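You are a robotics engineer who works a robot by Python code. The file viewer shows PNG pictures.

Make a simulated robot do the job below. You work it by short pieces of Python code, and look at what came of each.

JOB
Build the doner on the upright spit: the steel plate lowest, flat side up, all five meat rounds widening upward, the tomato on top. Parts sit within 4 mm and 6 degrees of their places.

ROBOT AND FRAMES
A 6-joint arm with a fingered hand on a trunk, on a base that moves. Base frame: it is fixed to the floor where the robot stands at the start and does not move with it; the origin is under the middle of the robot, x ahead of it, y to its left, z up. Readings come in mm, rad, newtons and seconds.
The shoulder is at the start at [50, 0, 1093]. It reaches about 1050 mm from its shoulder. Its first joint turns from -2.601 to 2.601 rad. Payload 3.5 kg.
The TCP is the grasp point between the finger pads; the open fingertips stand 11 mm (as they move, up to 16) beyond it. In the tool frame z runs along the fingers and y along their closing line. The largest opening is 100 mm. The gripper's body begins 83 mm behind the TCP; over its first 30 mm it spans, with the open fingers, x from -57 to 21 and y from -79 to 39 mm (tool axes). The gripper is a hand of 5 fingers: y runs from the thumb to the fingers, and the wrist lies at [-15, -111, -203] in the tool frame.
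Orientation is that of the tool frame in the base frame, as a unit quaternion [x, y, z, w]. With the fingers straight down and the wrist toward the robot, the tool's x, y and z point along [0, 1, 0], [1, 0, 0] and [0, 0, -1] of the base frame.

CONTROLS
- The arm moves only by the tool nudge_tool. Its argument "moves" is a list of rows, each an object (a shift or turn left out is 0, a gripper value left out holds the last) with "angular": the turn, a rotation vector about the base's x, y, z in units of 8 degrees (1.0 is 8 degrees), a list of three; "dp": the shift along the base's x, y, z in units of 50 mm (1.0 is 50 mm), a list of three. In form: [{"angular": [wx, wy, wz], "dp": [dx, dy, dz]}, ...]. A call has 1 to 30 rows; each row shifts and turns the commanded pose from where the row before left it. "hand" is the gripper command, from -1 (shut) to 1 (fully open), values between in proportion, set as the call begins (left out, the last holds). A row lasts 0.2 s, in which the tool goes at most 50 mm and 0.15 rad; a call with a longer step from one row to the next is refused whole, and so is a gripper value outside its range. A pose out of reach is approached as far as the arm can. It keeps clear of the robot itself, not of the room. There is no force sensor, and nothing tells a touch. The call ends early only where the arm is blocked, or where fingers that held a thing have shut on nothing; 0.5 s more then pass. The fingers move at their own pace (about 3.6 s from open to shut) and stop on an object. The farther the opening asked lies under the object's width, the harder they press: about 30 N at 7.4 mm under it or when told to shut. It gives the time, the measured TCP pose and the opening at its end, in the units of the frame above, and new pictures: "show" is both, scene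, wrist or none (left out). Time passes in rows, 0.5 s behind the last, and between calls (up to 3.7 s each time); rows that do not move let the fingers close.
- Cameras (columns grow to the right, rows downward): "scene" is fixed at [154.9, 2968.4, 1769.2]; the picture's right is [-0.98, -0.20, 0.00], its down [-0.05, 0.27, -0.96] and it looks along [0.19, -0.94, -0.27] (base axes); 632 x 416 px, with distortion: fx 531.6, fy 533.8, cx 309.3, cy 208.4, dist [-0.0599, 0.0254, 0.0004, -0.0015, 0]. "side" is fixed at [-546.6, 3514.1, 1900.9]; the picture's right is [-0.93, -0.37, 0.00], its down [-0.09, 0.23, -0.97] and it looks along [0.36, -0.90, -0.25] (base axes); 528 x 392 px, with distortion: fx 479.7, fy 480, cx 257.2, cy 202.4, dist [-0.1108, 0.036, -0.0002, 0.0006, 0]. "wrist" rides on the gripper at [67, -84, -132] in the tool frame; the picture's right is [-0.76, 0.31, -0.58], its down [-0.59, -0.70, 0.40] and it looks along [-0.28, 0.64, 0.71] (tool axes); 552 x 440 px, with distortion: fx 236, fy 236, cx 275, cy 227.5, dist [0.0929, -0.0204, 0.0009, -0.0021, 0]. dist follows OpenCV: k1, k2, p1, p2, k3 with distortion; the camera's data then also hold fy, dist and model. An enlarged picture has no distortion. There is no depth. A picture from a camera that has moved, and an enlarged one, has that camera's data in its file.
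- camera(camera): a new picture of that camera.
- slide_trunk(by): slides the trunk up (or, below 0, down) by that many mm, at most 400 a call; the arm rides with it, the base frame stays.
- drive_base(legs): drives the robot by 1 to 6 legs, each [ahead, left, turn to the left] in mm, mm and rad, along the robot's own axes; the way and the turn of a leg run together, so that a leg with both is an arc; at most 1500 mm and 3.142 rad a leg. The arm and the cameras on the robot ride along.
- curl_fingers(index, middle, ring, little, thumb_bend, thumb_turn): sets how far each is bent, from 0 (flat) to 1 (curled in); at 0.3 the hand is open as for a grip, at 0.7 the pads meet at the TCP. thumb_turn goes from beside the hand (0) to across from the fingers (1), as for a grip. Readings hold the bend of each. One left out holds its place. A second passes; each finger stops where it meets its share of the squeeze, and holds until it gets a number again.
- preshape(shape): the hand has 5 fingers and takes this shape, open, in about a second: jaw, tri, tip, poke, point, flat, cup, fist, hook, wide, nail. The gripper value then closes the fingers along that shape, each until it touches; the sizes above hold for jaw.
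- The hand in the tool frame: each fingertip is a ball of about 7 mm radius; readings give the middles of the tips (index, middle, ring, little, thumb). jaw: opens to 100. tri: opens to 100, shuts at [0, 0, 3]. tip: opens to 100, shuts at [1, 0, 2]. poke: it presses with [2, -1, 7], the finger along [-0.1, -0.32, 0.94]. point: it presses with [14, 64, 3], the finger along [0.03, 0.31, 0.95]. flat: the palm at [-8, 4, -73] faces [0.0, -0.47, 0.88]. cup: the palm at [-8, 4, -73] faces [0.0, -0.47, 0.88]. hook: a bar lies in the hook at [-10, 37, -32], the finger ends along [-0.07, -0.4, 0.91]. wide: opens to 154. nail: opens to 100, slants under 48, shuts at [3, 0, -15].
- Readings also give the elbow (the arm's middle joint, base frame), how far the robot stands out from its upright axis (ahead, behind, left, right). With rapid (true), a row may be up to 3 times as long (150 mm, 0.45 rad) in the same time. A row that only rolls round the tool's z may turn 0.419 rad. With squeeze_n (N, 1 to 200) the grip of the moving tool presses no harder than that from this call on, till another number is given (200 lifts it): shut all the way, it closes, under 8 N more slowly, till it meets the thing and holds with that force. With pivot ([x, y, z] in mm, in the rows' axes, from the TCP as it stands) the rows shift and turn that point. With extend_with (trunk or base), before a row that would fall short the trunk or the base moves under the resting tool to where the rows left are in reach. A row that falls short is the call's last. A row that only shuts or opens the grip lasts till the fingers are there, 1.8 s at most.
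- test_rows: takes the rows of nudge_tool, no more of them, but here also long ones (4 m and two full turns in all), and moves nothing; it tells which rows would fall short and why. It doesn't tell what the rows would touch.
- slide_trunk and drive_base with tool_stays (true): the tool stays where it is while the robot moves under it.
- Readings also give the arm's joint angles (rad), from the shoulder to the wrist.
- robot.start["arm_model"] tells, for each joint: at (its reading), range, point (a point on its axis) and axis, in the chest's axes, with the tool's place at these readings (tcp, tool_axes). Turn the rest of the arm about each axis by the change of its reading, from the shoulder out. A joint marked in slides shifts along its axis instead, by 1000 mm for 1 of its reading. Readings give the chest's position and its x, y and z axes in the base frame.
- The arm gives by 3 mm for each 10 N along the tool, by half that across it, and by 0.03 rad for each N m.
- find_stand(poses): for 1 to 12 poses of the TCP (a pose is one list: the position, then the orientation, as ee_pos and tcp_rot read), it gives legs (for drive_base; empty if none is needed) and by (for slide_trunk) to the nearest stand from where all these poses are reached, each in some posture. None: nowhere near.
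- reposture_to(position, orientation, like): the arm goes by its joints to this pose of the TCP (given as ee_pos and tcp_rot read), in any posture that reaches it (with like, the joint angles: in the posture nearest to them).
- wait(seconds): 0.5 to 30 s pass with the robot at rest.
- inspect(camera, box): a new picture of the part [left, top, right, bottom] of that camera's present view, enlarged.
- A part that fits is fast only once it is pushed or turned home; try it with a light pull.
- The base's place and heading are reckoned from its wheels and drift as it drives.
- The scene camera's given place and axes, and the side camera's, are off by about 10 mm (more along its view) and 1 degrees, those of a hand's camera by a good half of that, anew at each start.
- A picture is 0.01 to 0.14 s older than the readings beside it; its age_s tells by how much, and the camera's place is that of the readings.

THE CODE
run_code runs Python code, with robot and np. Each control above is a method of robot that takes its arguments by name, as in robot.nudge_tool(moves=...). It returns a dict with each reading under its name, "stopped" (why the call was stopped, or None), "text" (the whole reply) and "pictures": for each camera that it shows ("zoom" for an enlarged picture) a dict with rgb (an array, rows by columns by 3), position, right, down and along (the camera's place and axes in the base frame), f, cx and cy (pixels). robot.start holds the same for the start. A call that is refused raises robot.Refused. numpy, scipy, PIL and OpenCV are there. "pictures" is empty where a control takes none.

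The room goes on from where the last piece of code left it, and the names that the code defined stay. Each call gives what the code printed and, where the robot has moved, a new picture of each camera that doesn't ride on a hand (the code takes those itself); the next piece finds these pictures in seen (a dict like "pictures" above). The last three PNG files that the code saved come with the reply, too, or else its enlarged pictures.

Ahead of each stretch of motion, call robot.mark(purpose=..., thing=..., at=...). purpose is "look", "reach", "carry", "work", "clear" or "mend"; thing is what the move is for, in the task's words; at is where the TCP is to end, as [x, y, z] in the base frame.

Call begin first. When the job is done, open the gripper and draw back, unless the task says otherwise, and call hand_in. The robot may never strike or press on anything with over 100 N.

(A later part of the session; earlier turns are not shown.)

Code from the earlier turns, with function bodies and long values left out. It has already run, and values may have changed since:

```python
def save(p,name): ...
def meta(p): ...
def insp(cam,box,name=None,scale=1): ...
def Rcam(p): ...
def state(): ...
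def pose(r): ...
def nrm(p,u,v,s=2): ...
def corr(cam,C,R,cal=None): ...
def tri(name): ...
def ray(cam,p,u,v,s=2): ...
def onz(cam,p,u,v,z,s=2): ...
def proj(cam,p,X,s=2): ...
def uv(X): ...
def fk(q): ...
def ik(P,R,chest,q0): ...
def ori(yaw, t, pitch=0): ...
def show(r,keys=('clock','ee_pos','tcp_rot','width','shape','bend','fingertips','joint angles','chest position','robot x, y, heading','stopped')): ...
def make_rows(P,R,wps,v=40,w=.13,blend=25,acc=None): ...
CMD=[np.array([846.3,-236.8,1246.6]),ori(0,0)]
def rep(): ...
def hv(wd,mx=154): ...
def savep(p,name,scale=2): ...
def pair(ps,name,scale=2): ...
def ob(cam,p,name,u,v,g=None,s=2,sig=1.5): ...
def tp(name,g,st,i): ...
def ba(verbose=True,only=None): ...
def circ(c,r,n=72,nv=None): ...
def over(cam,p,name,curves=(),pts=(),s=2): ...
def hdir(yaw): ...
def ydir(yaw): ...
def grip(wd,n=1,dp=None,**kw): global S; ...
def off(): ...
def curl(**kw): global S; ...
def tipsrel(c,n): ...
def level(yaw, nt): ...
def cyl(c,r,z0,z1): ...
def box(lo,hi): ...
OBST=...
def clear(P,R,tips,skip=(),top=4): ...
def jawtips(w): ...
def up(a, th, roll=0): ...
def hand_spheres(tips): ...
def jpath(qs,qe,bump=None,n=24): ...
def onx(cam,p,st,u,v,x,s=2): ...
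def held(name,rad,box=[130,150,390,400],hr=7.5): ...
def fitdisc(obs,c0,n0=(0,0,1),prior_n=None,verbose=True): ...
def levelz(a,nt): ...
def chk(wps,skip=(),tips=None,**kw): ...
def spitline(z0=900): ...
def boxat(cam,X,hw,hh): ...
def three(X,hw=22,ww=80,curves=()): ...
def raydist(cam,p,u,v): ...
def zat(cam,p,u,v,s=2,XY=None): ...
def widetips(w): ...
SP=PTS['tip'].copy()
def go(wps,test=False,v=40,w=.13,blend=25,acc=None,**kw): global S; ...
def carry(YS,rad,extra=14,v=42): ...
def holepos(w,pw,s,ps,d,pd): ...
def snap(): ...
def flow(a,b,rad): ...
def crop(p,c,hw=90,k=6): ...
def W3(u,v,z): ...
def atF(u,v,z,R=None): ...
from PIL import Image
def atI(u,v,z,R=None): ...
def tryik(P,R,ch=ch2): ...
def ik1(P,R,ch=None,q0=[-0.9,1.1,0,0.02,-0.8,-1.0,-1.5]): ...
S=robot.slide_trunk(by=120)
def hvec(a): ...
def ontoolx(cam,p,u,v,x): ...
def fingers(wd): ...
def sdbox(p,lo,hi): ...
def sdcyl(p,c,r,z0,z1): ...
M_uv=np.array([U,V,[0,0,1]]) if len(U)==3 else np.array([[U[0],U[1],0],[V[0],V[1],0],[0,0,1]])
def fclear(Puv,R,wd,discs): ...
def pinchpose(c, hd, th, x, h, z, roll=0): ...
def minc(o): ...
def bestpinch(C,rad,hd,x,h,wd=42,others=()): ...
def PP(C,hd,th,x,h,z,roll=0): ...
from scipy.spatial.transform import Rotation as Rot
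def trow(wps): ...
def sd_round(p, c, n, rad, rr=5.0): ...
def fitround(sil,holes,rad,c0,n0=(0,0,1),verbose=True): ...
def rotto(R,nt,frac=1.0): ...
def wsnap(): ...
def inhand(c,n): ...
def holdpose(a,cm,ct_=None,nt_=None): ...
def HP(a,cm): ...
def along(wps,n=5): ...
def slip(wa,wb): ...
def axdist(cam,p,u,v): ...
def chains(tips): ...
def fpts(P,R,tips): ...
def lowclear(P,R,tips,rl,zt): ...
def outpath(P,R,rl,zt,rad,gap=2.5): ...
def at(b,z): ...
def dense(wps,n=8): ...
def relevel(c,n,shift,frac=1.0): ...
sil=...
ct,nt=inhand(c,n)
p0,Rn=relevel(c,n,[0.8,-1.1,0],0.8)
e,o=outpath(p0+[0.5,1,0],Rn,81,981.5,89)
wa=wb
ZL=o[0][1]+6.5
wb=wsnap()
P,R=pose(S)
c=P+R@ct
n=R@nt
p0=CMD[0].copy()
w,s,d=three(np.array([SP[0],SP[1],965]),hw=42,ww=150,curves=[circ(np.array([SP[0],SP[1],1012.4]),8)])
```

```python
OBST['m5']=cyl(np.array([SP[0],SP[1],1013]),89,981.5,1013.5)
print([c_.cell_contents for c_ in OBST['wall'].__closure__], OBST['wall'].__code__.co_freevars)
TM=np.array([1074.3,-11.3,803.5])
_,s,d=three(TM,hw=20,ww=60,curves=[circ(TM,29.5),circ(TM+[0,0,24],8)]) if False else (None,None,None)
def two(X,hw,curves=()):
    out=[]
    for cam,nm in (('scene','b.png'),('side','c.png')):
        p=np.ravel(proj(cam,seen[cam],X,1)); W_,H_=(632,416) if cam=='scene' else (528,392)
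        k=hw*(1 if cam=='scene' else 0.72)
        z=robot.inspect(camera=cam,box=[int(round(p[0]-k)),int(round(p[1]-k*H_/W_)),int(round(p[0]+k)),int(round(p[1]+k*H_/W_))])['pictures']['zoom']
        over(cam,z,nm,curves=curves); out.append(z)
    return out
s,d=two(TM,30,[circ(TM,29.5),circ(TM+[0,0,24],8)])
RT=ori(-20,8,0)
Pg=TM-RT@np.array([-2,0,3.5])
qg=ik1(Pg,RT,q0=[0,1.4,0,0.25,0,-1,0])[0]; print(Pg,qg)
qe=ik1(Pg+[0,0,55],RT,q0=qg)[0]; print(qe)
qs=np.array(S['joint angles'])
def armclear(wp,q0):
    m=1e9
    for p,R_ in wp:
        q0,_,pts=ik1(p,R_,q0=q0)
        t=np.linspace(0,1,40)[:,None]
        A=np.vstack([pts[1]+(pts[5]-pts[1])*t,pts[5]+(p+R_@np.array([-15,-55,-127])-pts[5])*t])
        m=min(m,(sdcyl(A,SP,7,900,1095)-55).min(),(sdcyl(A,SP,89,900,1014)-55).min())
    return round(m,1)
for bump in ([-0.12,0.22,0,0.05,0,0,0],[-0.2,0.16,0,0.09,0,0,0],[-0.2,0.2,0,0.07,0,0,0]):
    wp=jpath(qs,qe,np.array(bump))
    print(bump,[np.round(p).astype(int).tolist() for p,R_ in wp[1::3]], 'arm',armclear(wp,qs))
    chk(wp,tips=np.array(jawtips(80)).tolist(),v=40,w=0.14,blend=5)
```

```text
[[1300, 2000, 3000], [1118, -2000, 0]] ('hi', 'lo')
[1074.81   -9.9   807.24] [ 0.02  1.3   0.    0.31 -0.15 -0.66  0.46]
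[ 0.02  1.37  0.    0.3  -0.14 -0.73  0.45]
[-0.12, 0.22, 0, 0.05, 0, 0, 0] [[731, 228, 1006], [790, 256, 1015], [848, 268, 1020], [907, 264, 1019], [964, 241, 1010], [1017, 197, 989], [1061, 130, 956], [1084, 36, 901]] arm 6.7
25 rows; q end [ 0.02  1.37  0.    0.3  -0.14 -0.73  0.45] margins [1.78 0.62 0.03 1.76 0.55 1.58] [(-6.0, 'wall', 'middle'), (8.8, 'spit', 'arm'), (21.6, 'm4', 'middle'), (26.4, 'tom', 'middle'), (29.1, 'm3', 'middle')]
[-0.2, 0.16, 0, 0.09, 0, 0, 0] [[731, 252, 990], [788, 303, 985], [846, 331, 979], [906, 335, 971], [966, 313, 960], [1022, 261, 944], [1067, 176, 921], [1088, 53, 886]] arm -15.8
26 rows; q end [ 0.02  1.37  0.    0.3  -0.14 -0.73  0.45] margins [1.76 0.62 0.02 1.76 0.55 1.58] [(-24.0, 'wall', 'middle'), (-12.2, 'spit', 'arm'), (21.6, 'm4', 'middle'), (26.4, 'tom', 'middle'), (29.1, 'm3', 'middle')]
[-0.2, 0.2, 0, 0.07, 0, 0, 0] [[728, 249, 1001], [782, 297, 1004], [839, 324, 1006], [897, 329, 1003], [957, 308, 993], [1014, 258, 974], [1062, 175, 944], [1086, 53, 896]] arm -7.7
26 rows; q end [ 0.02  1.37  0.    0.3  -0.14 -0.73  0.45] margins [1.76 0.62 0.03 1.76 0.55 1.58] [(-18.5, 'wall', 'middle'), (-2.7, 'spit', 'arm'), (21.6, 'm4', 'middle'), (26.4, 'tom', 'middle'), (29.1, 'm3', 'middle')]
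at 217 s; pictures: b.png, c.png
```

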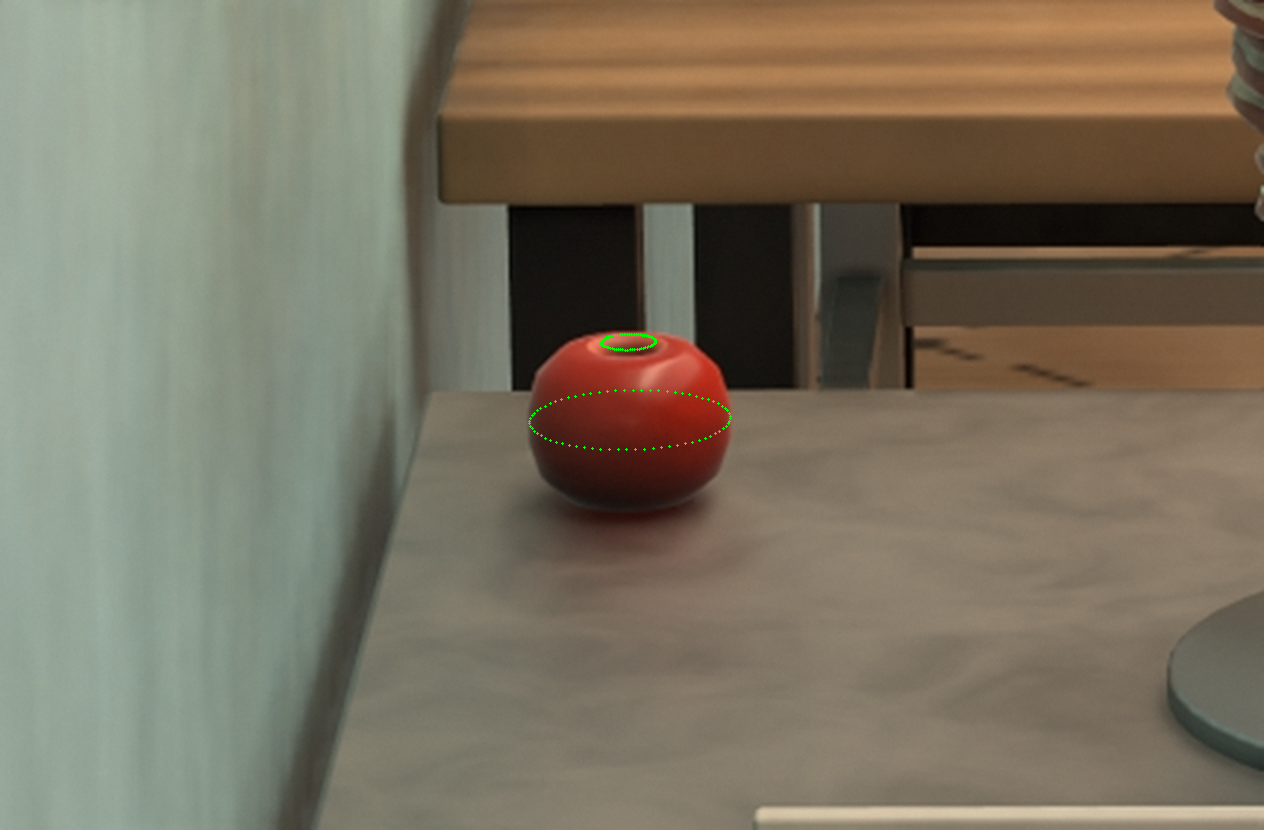

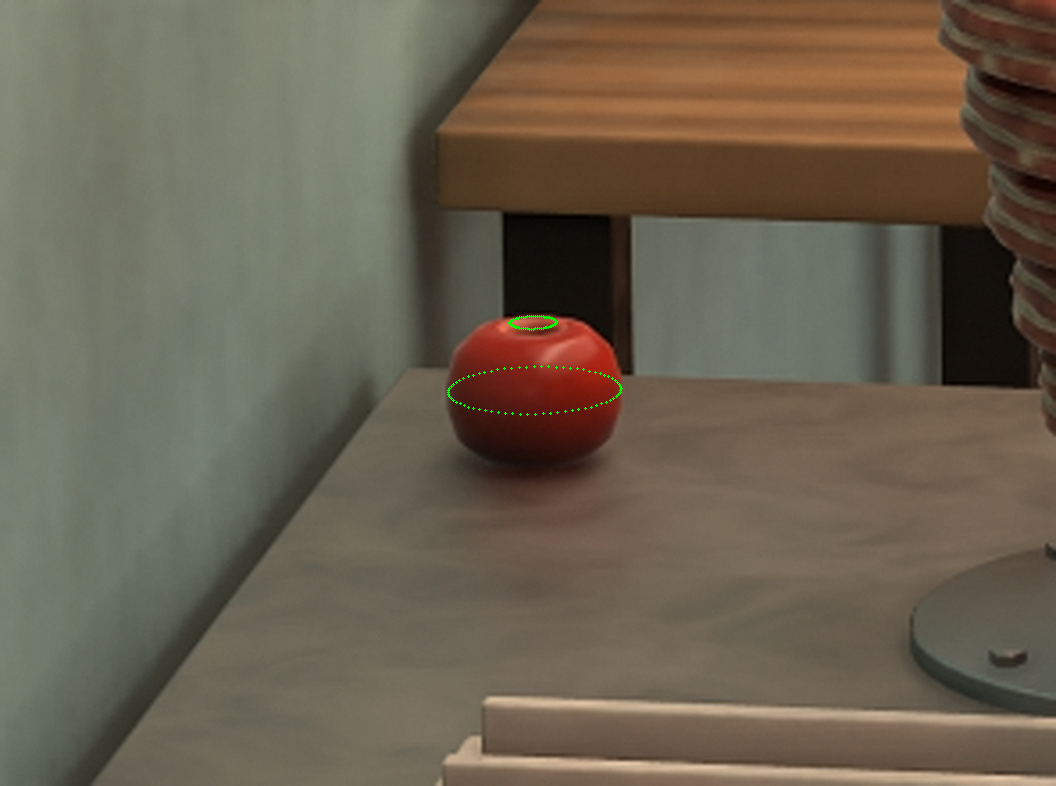

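```python
from scipy.interpolate import CubicSpline
from scipy.spatial.transform import Slerp
OFF=np.array([0.2,0.5,-0.3])
Pabove=Pg+[-3,1,58]
base=jpath(qs,ik1(Pabove,RT,q0=qg)[0],np.array([0,0.25,0,0,0,0,0]),n=24)
def arc(ctrl,n=24,rot_end=0.88):
    ctrl=np.array(ctrl,float); L=np.r_[0,np.cumsum(np.linalg.norm(np.diff(ctrl,axis=0),axis=1))]; L/=L[-1]
    cs=CubicSpline(L,ctrl,bc_type='natural')
    sl=Slerp(np.linspace(0,1,25),Rot.from_matrix([CMD[1]]+[R_ for _,R_ in base[:-1]]+[RT]))
    return [(cs(t),sl(min(1,t/rot_end)).as_matrix()) for t in np.linspace(0,1,n+1)[1:]]
wp=arc([CMD[0],[735,222,1045],[850,215,1095],[965,100,1070],[1042,15,965],Pabove-OFF])
q0=qs; Q=[]
for p,R_ in wp:
    q0=ik1(p,R_,q0=q0)[0]; Q.append(q0)
print(np.round(Q[1::2],2))
print('arm',armclear(wp,qs),armclear([(Pg,RT)],qg))
for w_ in (42,80): chk(wp,tips=np.array(jawtips(w_)).tolist(),v=40,w=0.14,blend=5,acc=8)
print([clear(p,R_,np.array(jawtips(80)).tolist(),top=1)[0] for p,R_ in wp[::2]])
go(wp,test=True,v=40,w=0.14,blend=5,acc=8)
```

```text
[[-0.76  1.41  0.    0.06 -1.01 -1.44 -1.23]
 [-0.71  1.52  0.    0.09 -0.92 -1.42 -1.06]
 [-0.64  1.59  0.    0.13 -0.83 -1.36 -0.89]
 [-0.55  1.64  0.    0.15 -0.74 -1.29 -0.72]
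 [-0.44  1.66  0.    0.17 -0.64 -1.21 -0.56]
 [-0.34  1.66  0.    0.18 -0.54 -1.12 -0.4 ]
 [-0.24  1.64  0.    0.19 -0.43 -1.03 -0.23]
 [-0.15  1.61  0.    0.21 -0.34 -0.95 -0.06]
 [-0.08  1.56  0.    0.23 -0.25 -0.88  0.13]
 [-0.02  1.5   0.    0.25 -0.18 -0.82  0.34]
 [ 0.    1.44  0.    0.27 -0.14 -0.79  0.46]
 [ 0.02  1.38  0.    0.29 -0.14 -0.73  0.45]]
arm 28.1 -11.1
29 rows; q end [ 0.02  1.38  0.    0.29 -0.14 -0.73  0.45] margins [1.78 0.62 0.04 1.76 0.55 1.58] [(18.9, 'm5', 'middle'), (24.4, 'm4', 'middle'), (24.5, 'tom', 'middle'), (34.5, 'm3', 'middle'), (37.9, 'wall', 'middle')]
29 rows; q end [ 0.02  1.38  0.    0.29 -0.14 -0.73  0.45] margins [1.78 0.62 0.04 1.76 0.55 1.58] [(20.8, 'm5', 'index'), (21.5, 'm4', 'middle'), (27.0, 'wall', 'index'), (27.8, 'tom', 'middle'), (29.1, 'm3', 'middle')]
[(23.7, 'm5', 'middle'), (28.7, 'm5', 'index'), (44.7, 'm5', 'index'), (70.5, 'm5', 'index'), (82.8, 'spit', 'thumb'), (88.4, 'm5', 'thumb'), (75.1, 'm5', 'thumb'), (74.9, 'm5', 'thumb'), (65.2, 'wall', 'middle'), (53.8, 'wall', 'middle'), (43.5, 'wall', 'index'), (32.6, 'wall', 'index')]
29 NOT MOVED every row is in reach
fingertips at the last pose, as now bent (base frame): [[1102.0, -13.0, 863.0], [1096.0, -29.0, 861.0], [1090.0, -44.0, 862.0], [1086.0, -60.0, 872.0], [1045.0, 1.0, 863.0]]
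at 217 s; pictures: scene, side
```

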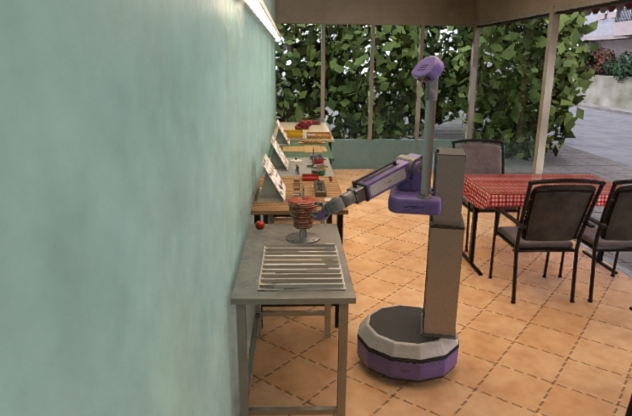

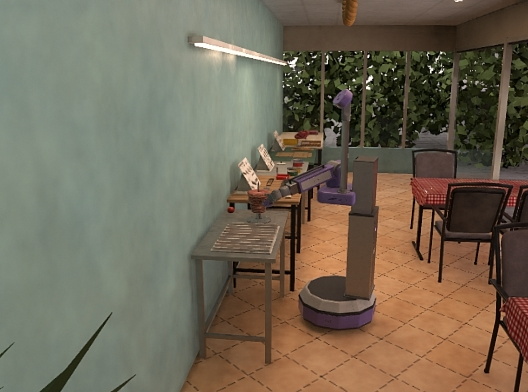

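```python
T80=np.array(jawtips(80)).tolist()
for yaw,t,pt in ((-20,20,0),(-14,20,0),(-14,25,0),(-20,28,0),(-10,20,0),(-14,22,-6)):
    R_=ori(yaw,t,pt); P_=TM-R_@np.array([-2,0,3.5])
    fp=fpts(P_,R_,T80)
    umax=max((p@M_uv[0]+r).max() for p,r in fp.values()); zmin=min((p[:,2]-r).min() for p,r in fp.values())
    print(yaw,t,pt,np.round(ik1(P_,R_,q0=qg)[0],3).tolist(),'arm',armclear([(P_,R_)],qg),'umax',round(umax),'zmin',round(zmin))
for yaw in (0,10,20,30,-14):
    for z in (1130,1038):
        R_=ori(yaw,22,0); P_=np.array([SP[0],SP[1],z])-R_@np.array([-2,0,3.5]); print(yaw,z,np.round(ik1(P_,R_,q0=qg)[0],3).tolist())
```

```text
-20 20 0 [0.07, 1.284, 0.0, 0.302, 0.179, -0.576, 0.282] arm 6.6 umax 1093 zmin 789
-14 20 0 [0.088, 1.287, 0.0, 0.308, 0.314, -0.607, 0.079] arm 16.9 umax 1095 zmin 789
-14 25 0 [0.109, 1.276, 0.0, 0.308, 0.463, -0.602, -0.01] arm 26.3 umax 1095 zmin 787
-20 28 0 [0.104, 1.266, 0.0, 0.299, 0.433, -0.545, 0.124] arm 21.6 umax 1093 zmin 786
-10 20 0 [0.099, 1.288, 0.0, 0.312, 0.392, -0.635, -0.046] arm 23.1 umax 1096 zmin 789
-14 22 -6 [0.1, 1.302, 0.0, 0.324, 0.341, -0.722, 0.102] arm 27.4 umax 1095 zmin 784
0 1130 [-0.029, 1.785, 0.0, 0.005, 0.318, -1.117, 0.119]
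0 1038 [-0.029, 1.594, 0.0, -0.006, 0.357, -0.937, 0.045]
10 1130 [0.008, 1.777, 0.0, 0.022, 0.45, -1.188, -0.095]
10 1038 [0.008, 1.593, 0.0, 0.011, 0.492, -1.024, -0.188]
20 1130 [0.037, 1.769, 0.0, 0.042, 0.554, -1.277, -0.283]
20 1038 [0.037, 1.592, 0.0, 0.032, 0.591, -1.128, -0.386]
30 1130 [0.056, 1.761, 0.0, 0.064, 0.632, -1.376, -0.45]
30 1038 [0.056, 1.591, 0.0, 0.055, 0.66, -1.241, -0.556]
-14 1130 [-0.095, 1.792, 0.0, -0.011, 0.094, -1.061, 0.455]
-14 1038 [-0.095, 1.595, 0.0, -0.022, 0.107, -0.865, 0.431]
at 217 s; pictures: none, as the robot has not moved
```

```python
RT=ori(-12,25,0)
GT=np.array([-2,0,3.5])
Pg=TM-RT@GT
qg=ik1(Pg,RT,q0=qg)[0]
Pabove=Pg+[-2,-6,52]
base=jpath(qs,ik1(Pabove,RT,q0=qg)[0],np.array([0,0.25,0,0,0,0,0]),n=24)
wp=arc([CMD[0],[735,224,1045],[850,215,1098],[965,98,1080],[1042,8,975],Pabove-OFF])
ac=armclear(wp,qs); print('arm',ac,armclear([(Pg,RT)],qg))
for w_ in (42,80): chk(wp,tips=np.array(jawtips(w_)).tolist(),v=44,w=0.14,blend=5,acc=9)
cl=[clear(p,R_,T80,top=1)[0][0] for p,R_ in wp]; print(cl)
if ac>20 and min(cl)>12:
    robot.mark(purpose='reach',thing='tomato',at=[float(x) for x in Pg])
    ok=go(wp,v=44,w=0.14,blend=5,acc=9,hand=hv(80))
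    P,R=pose(S)
    w,s,d=three(TM+[0,0,25],hw=30,ww=100,curves=[circ(TM,29.5),circ(TM+[0,0,24],8)])
```

```text
arm 51.8 29.6
29 rows; q end [ 0.12  1.34  0.    0.3   0.47 -0.68 -0.03] margins [1.78 0.62 0.04 1.76 0.55 1.58] [(14.9, 'tom', 'ring'), (19.7, 'm5', 'middle'), (24.4, 'm4', 'middle'), (34.5, 'm3', 'middle'), (38.2, 'wall', 'middle')]
29 rows; q end [ 0.12  1.34  0.    0.3   0.47 -0.68 -0.03] margins [1.78 0.62 0.04 1.76 0.55 1.58] [(21.6, 'm4', 'middle'), (22.6, 'tom', 'middle'), (23.8, 'm5', 'index'), (25.7, 'wall', 'index'), (29.1, 'm3', 'middle')]
[25.4, 26.2, 33.3, 39.9, 49.1, 60.8, 73.2, 84.5, 86.9, 91.3, 96.1, 90.6, 86.7, 86.0, 78.6, 70.1, 61.8, 55.2, 50.4, 45.1, 40.4, 35.4, 30.7, 21.9]
t 224.0 pos [1072.6  -17.8  859.9] err [ 0.43 -0.33  0.08] [-0.18  0.07 -0.22] w 74.2 q [0.122, 1.342, 0.0, 0.295, 0.461, -0.679, -0.024] chest [146.4, -0.2, 1213.8]
  tips [[6.8, 46.2, 2.2], [-11.3, 47.0, 2.7], [-28.4, 47.0, -0.2], [-43.8, 46.5, -16.3], [-0.6, -47.7, 2.8]] [0.4, 0.38, 0.38, 0.38, 0.38, 0.99]
at 224 s; pictures: scene, side, a.png, b.png, c.png
```

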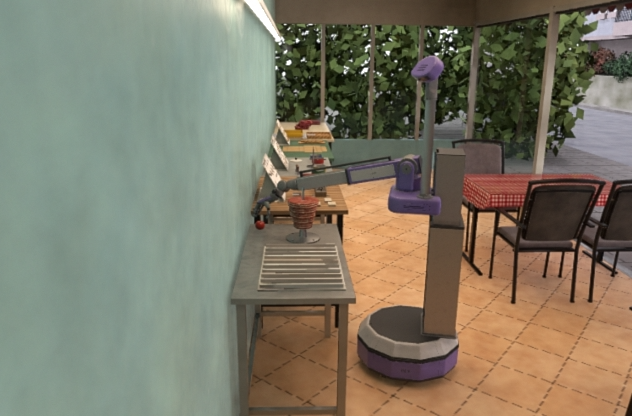

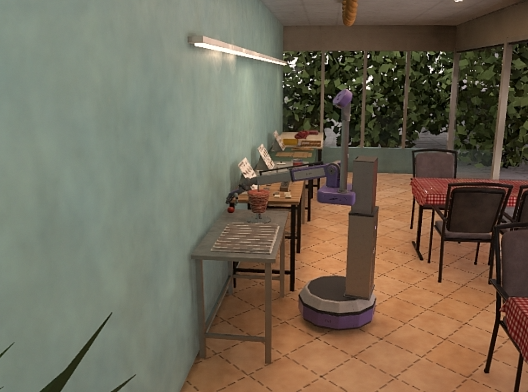

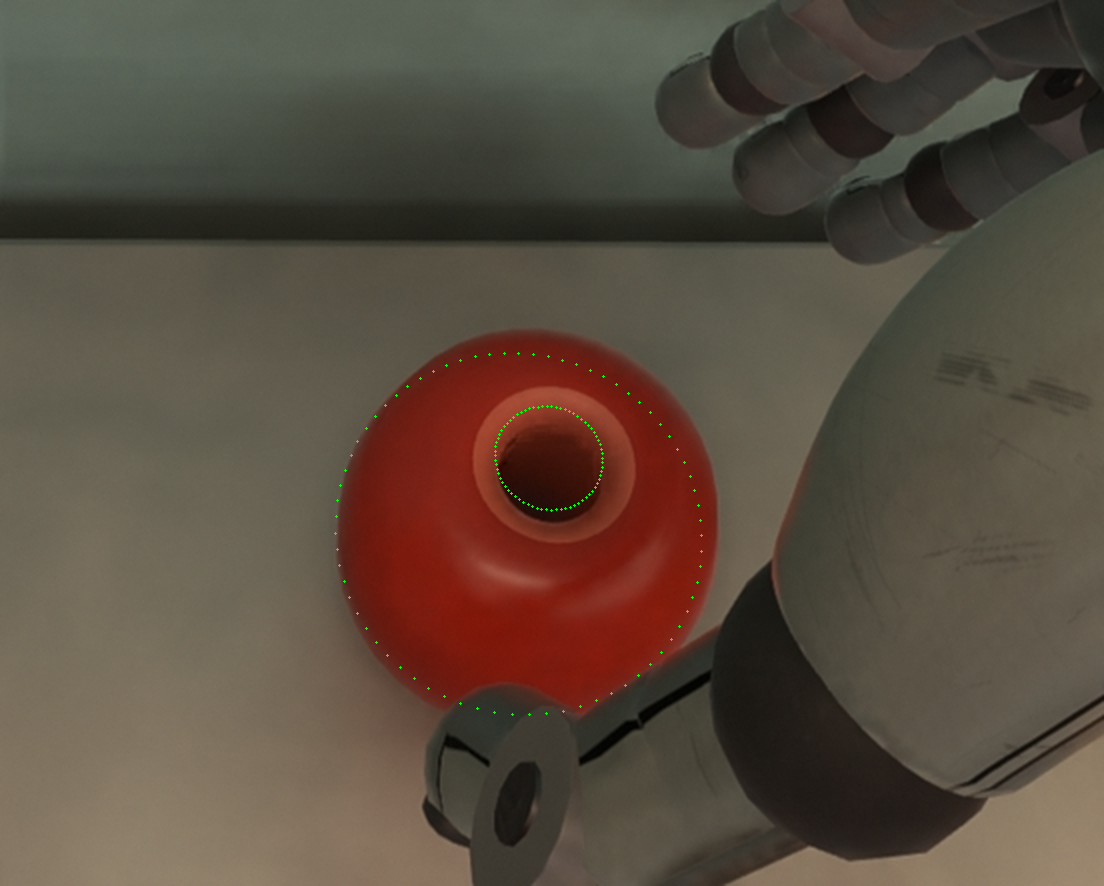

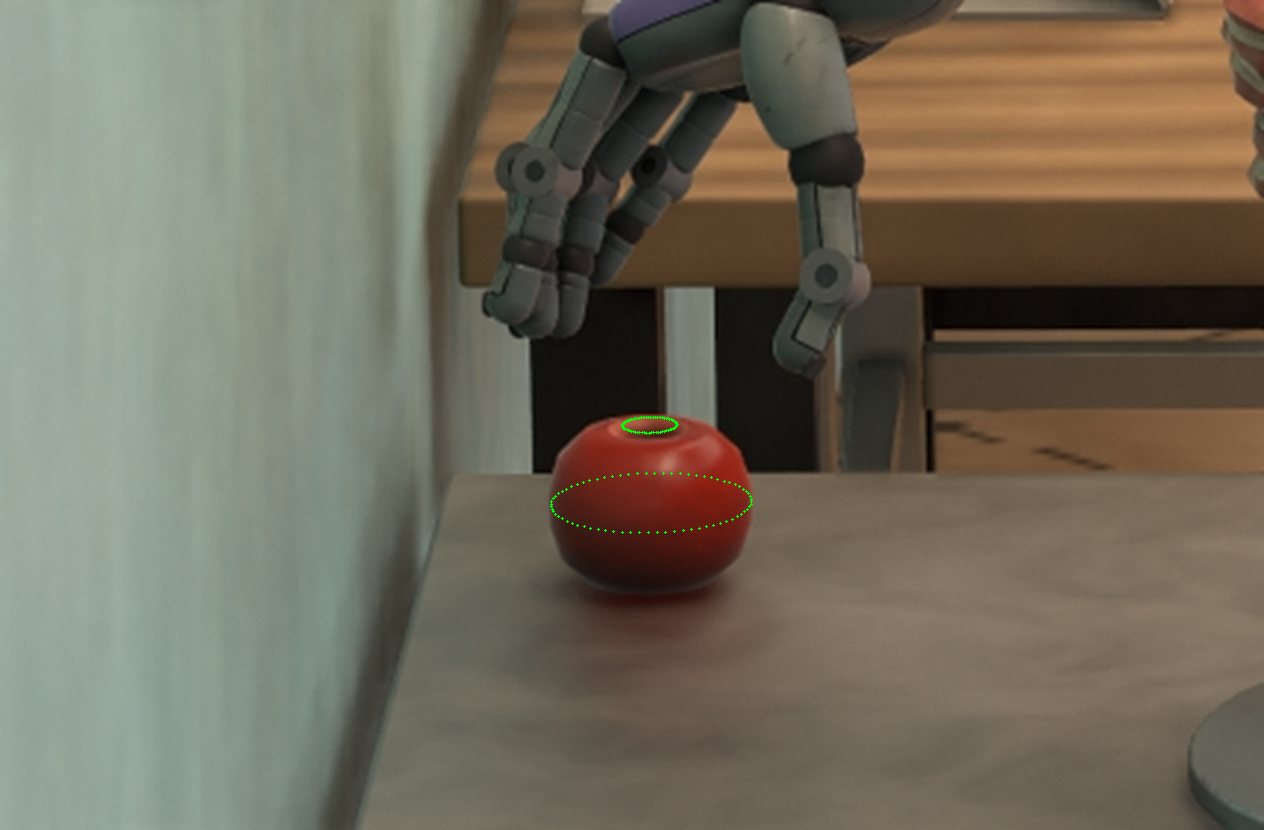

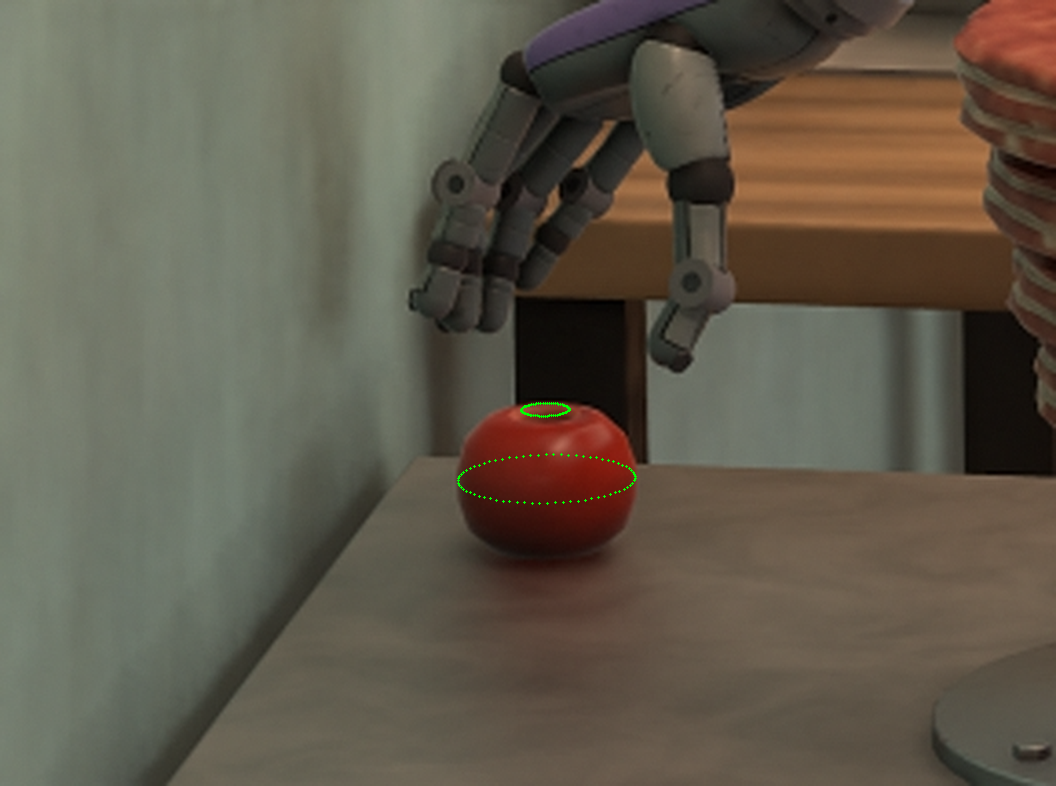

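```python
ht=onz('wrist',w,554,465,827.8); print(ht)
TM=np.array([(ht[0]+1074.3)/2,(ht[1]*2-11.3)/3,803.8])
Pg=TM-RT@GT
ok=go([(Pg-OFF+[0,-2,18],RT),(Pg-OFF,RT)],v=14,acc=5,blend=6)
if ok:
    wa=wsnap()
    grip(50,n=1,squeeze_n=16)
    wb=wsnap()
P,R=pose(S)
for t in S['fingertips']: print(np.round(P+R@np.array(t)-TM,1),round(np.linalg.norm(P+R@np.array(t)-TM),1))
w,s,d=three(TM+[0,0,15],hw=26,ww=90,curves=[circ(TM,29.5),circ(TM+[0,0,24],12)])
```

```text
[1073.07  -12.1   827.8 ]
t 225.6 pos [1075.4  -11.6  808.3] err [1.85 0.41 0.18] [-0.18  0.07 -0.22] w 74.2 q [0.113, 1.279, 0.0, 0.309, 0.492, -0.618, -0.059] chest [146.4, -0.2, 1213.8]
  tips [[6.8, 46.2, 2.2], [-11.3, 47.0, 2.7], [-28.4, 47.0, -0.2], [-43.8, 46.5, -16.3], [-0.6, -47.7, 2.8]] [0.4, 0.38, 0.38, 0.38, 0.38, 0.99]
t 227.2 pos [1075.2  -11.5  808.2] err [1.65 0.51 0.08] [-0.18  0.07 -0.22] w 52.2 q [0.113, 1.279, 0.0, 0.309, 0.49, -0.618, -0.059] chest [146.4, -0.2, 1213.9]
  tips [[5.7, 32.6, 3.6], [-11.0, 33.6, 3.6], [-27.0, 25.5, 1.1], [-41.6, 28.3, -12.3], [-0.2, -34.0, 3.5]] [0.49, 0.49, 0.55, 0.55, 0.5, 1.0]
[34.8 -0.   3.5] 35.0
[ 32.6 -15.1  -3.5] 36.0
[ 21.3 -28.6  -7.9] 36.5
[ 20.1 -47.6  -1.9] 51.7
[-31.4   8.8   1.2] 32.7
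at 227 s; pictures: scene, side, a.png, b.png, c.png
```

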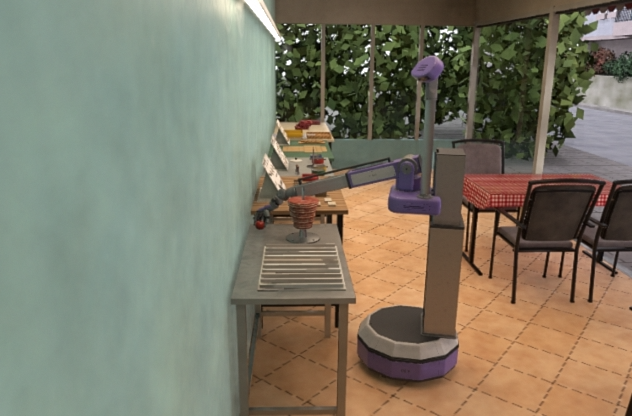

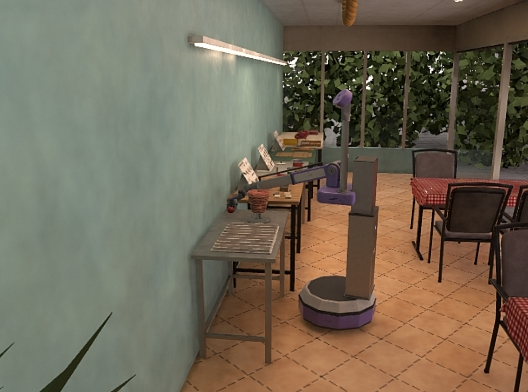

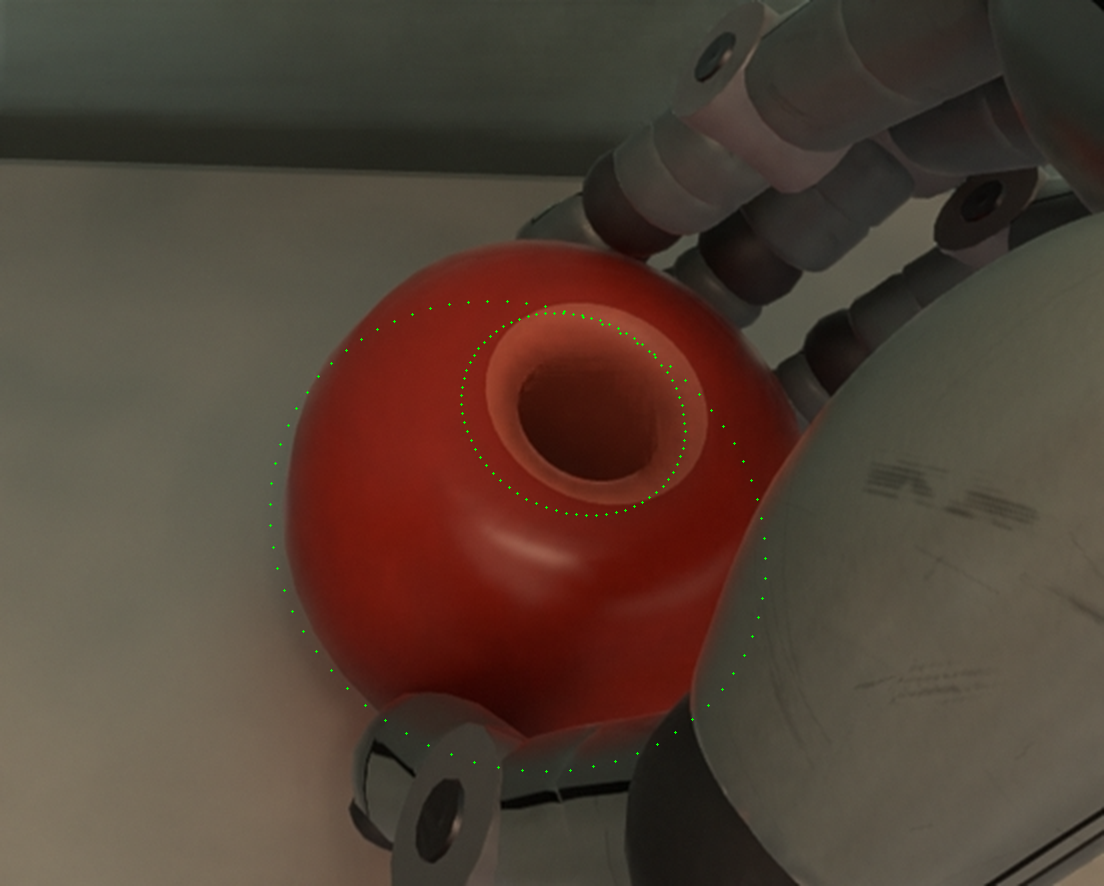

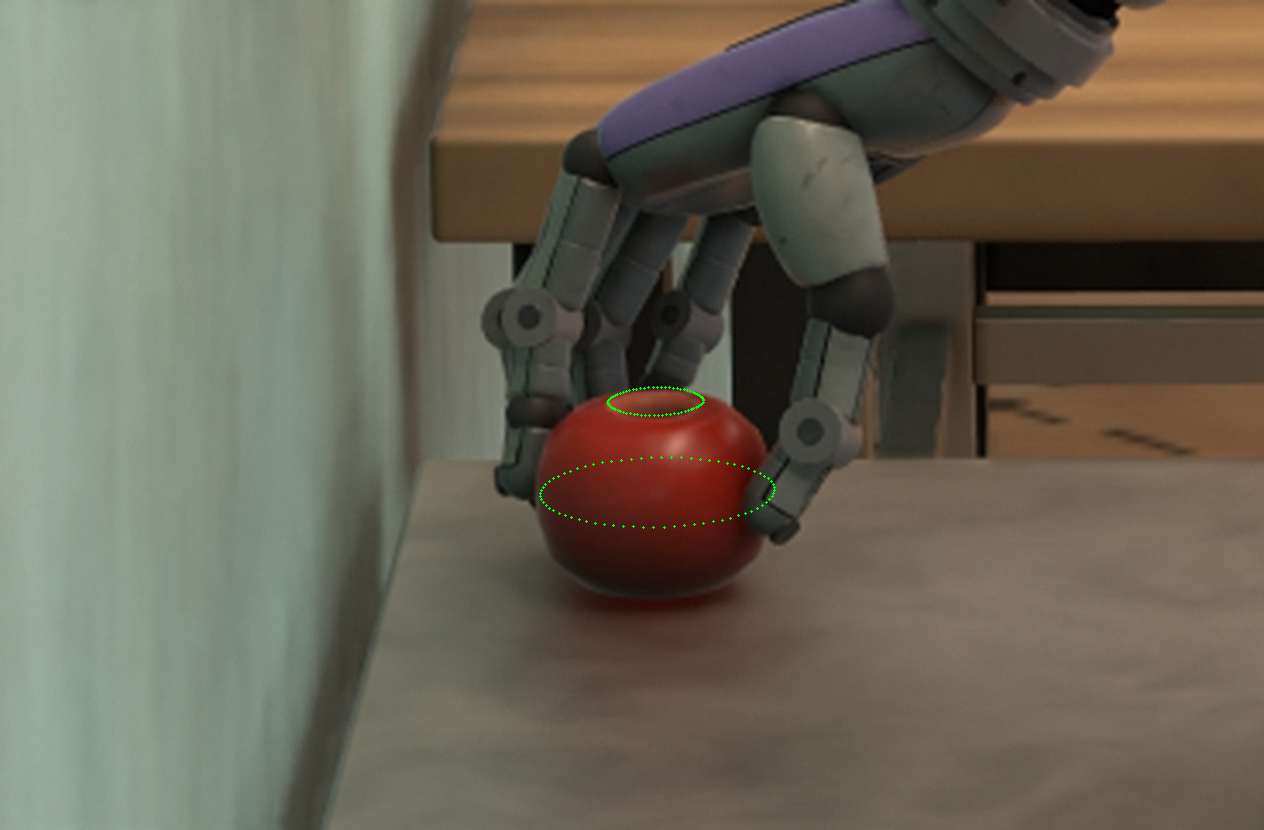

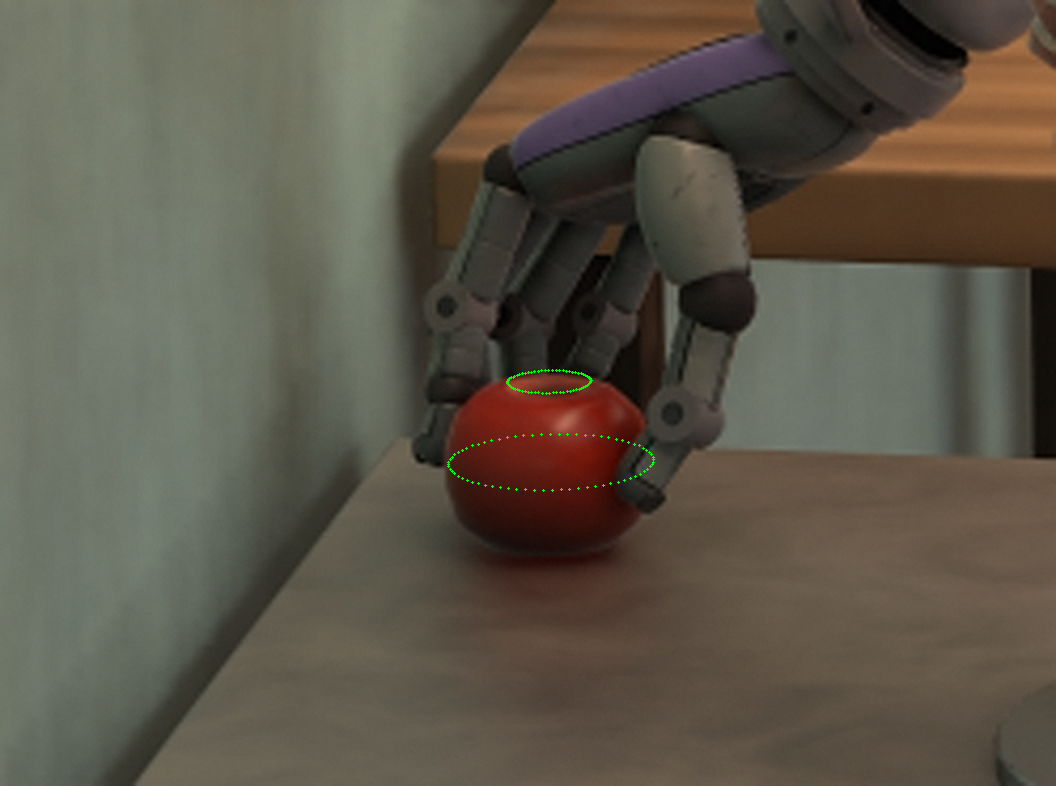

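```python
ht=onz('wrist',w,597,404,827.8); print(ht)
P,R=pose(S)
ct=R.T@(ht-[0,0,24]-P); nt=R.T@np.array([0,0,1.]); print(ct,nt)
RS=ori(15,25,0)
top=np.array([SP[0],SP[1],1132.])
robot.mark(purpose='carry',thing='tomato',at=[float(x) for x in np.array([SP[0],SP[1],1038])-RS@ct])
wa=wb
ok=go([(CMD[0]+[-3,-1,30],RT)],v=10,acc=4)
wb=wsnap()
Image.fromarray(np.hstack([wa['rgb'],wb['rgb']])).save('a.png')
print('diff in tomato area',np.abs(wa['rgb'].astype(int)-wb['rgb']).mean())
OFF=np.array([0.5,0.8,-0.3])
wp=[(np.array([1040,0,975.]),ori(-7,25,0)),(np.array([880,68,1146.]),ori(8,25,0)),(top-RS@ct-OFF,RS)]
print('arm',armclear(dense(wp),qg))
chk(wp,skip=('tom',),v=40,blend=50,acc=8)
print('tomato',min(min(sdcyl(p+R_@ct,SP,89,900,1014),sdcyl(p+R_@ct,SP,7,900,1095))-30 for p,R_ in dense(wp)))
go(wp,test=True,v=40,blend=50,acc=8)
```

```text
[1074.9   -14.16  827.8 ]
[-4.26  0.28  2.88] [ 0.42 -0.   -0.91]
t 228.7 pos [1071.7  -11.2  838.6] err [1.15 1.81 0.48] [-0.18  0.07 -0.22] w 50.8 q [0.113, 1.314, 0.0, 0.297, 0.468, -0.649, -0.031] chest [146.5, -0.2, 1213.8]
  tips [[5.7, 32.6, 3.6], [-11.0, 33.6, 3.6], [-27.0, 25.5, 1.1], [-41.8, 26.8, -12.1], [0.0, -36.4, 3.8]] [0.49, 0.49, 0.55, 0.56, 0.5, 1.0]
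diff in tomato area 5.702909455731126
arm 46.5
17 rows; q end [ 0.04  1.77  0.    0.03  0.56 -1.24 -0.19] margins [2.45 0.64 0.03 2.3  0.76 2.81] [(33.2, 'spit', 'ring'), (34.2, 'wall', 'middle'), (39.7, 'table', 'ring'), (42.1, 'm5', 'arm'), (66.8, 'm4', 'arm')]
tomato 7.2999999999999545
17 NOT MOVED every row is in reach
fingertips at the last pose, as now bent (base frame): [[807.0, 123.0, 1135.0], [811.0, 108.0, 1128.0], [809.0, 91.0, 1124.0], [814.0, 73.0, 1130.0], [742.0, 100.0, 1133.0]]
at 229 s; pictures: scene, side, a.png
```

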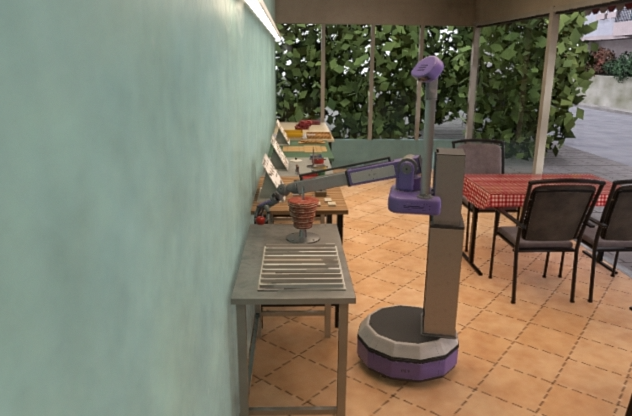

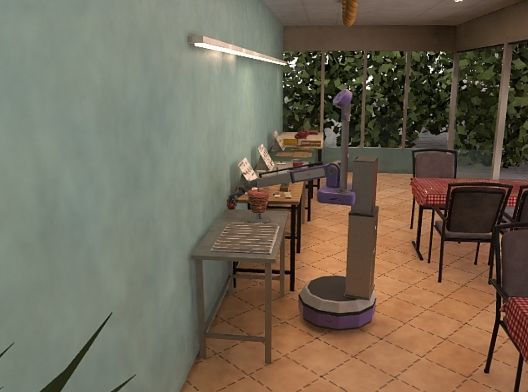

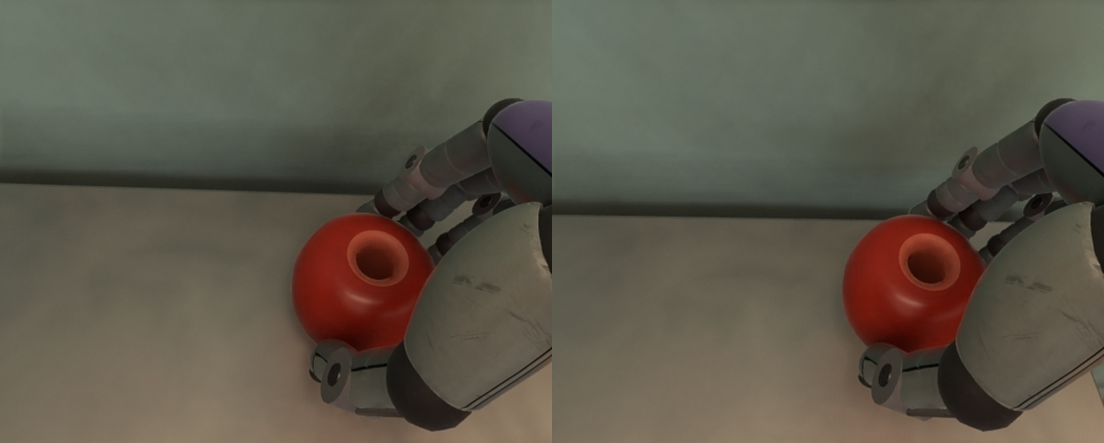

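```python
ok=go(wp,v=40,blend=50,acc=8)
P,R=pose(S)
c=P+R@ct; n=R@nt; print(c,n)
w,s,d=three(c-[0,0,12],hw=24,ww=80,curves=[circ(c,29.5),circ(c+[0,0,24],12),spitline()])
```

```text
t 232.7 pos [ 778.2  107.9 1137.5] err [1.32 1.17 0.79] [ 0.01  0.08 -0.34] w 51.0 q [0.035, 1.773, 0.0, 0.031, 0.552, -1.241, -0.18] chest [145.2, -0.6, 1214.0]
  tips [[5.7, 32.6, 3.6], [-11.0, 33.6, 3.6], [-27.0, 25.5, 1.1], [-41.8, 26.8, -12.1], [0.0, -36.4, 3.8]] [0.49, 0.49, 0.55, 0.56, 0.5, 1.0]
[ 779.13  105.41 1133.09] [ 0. -0.  1.]
at 233 s; pictures: scene, side, a.png, b.png, c.png
```

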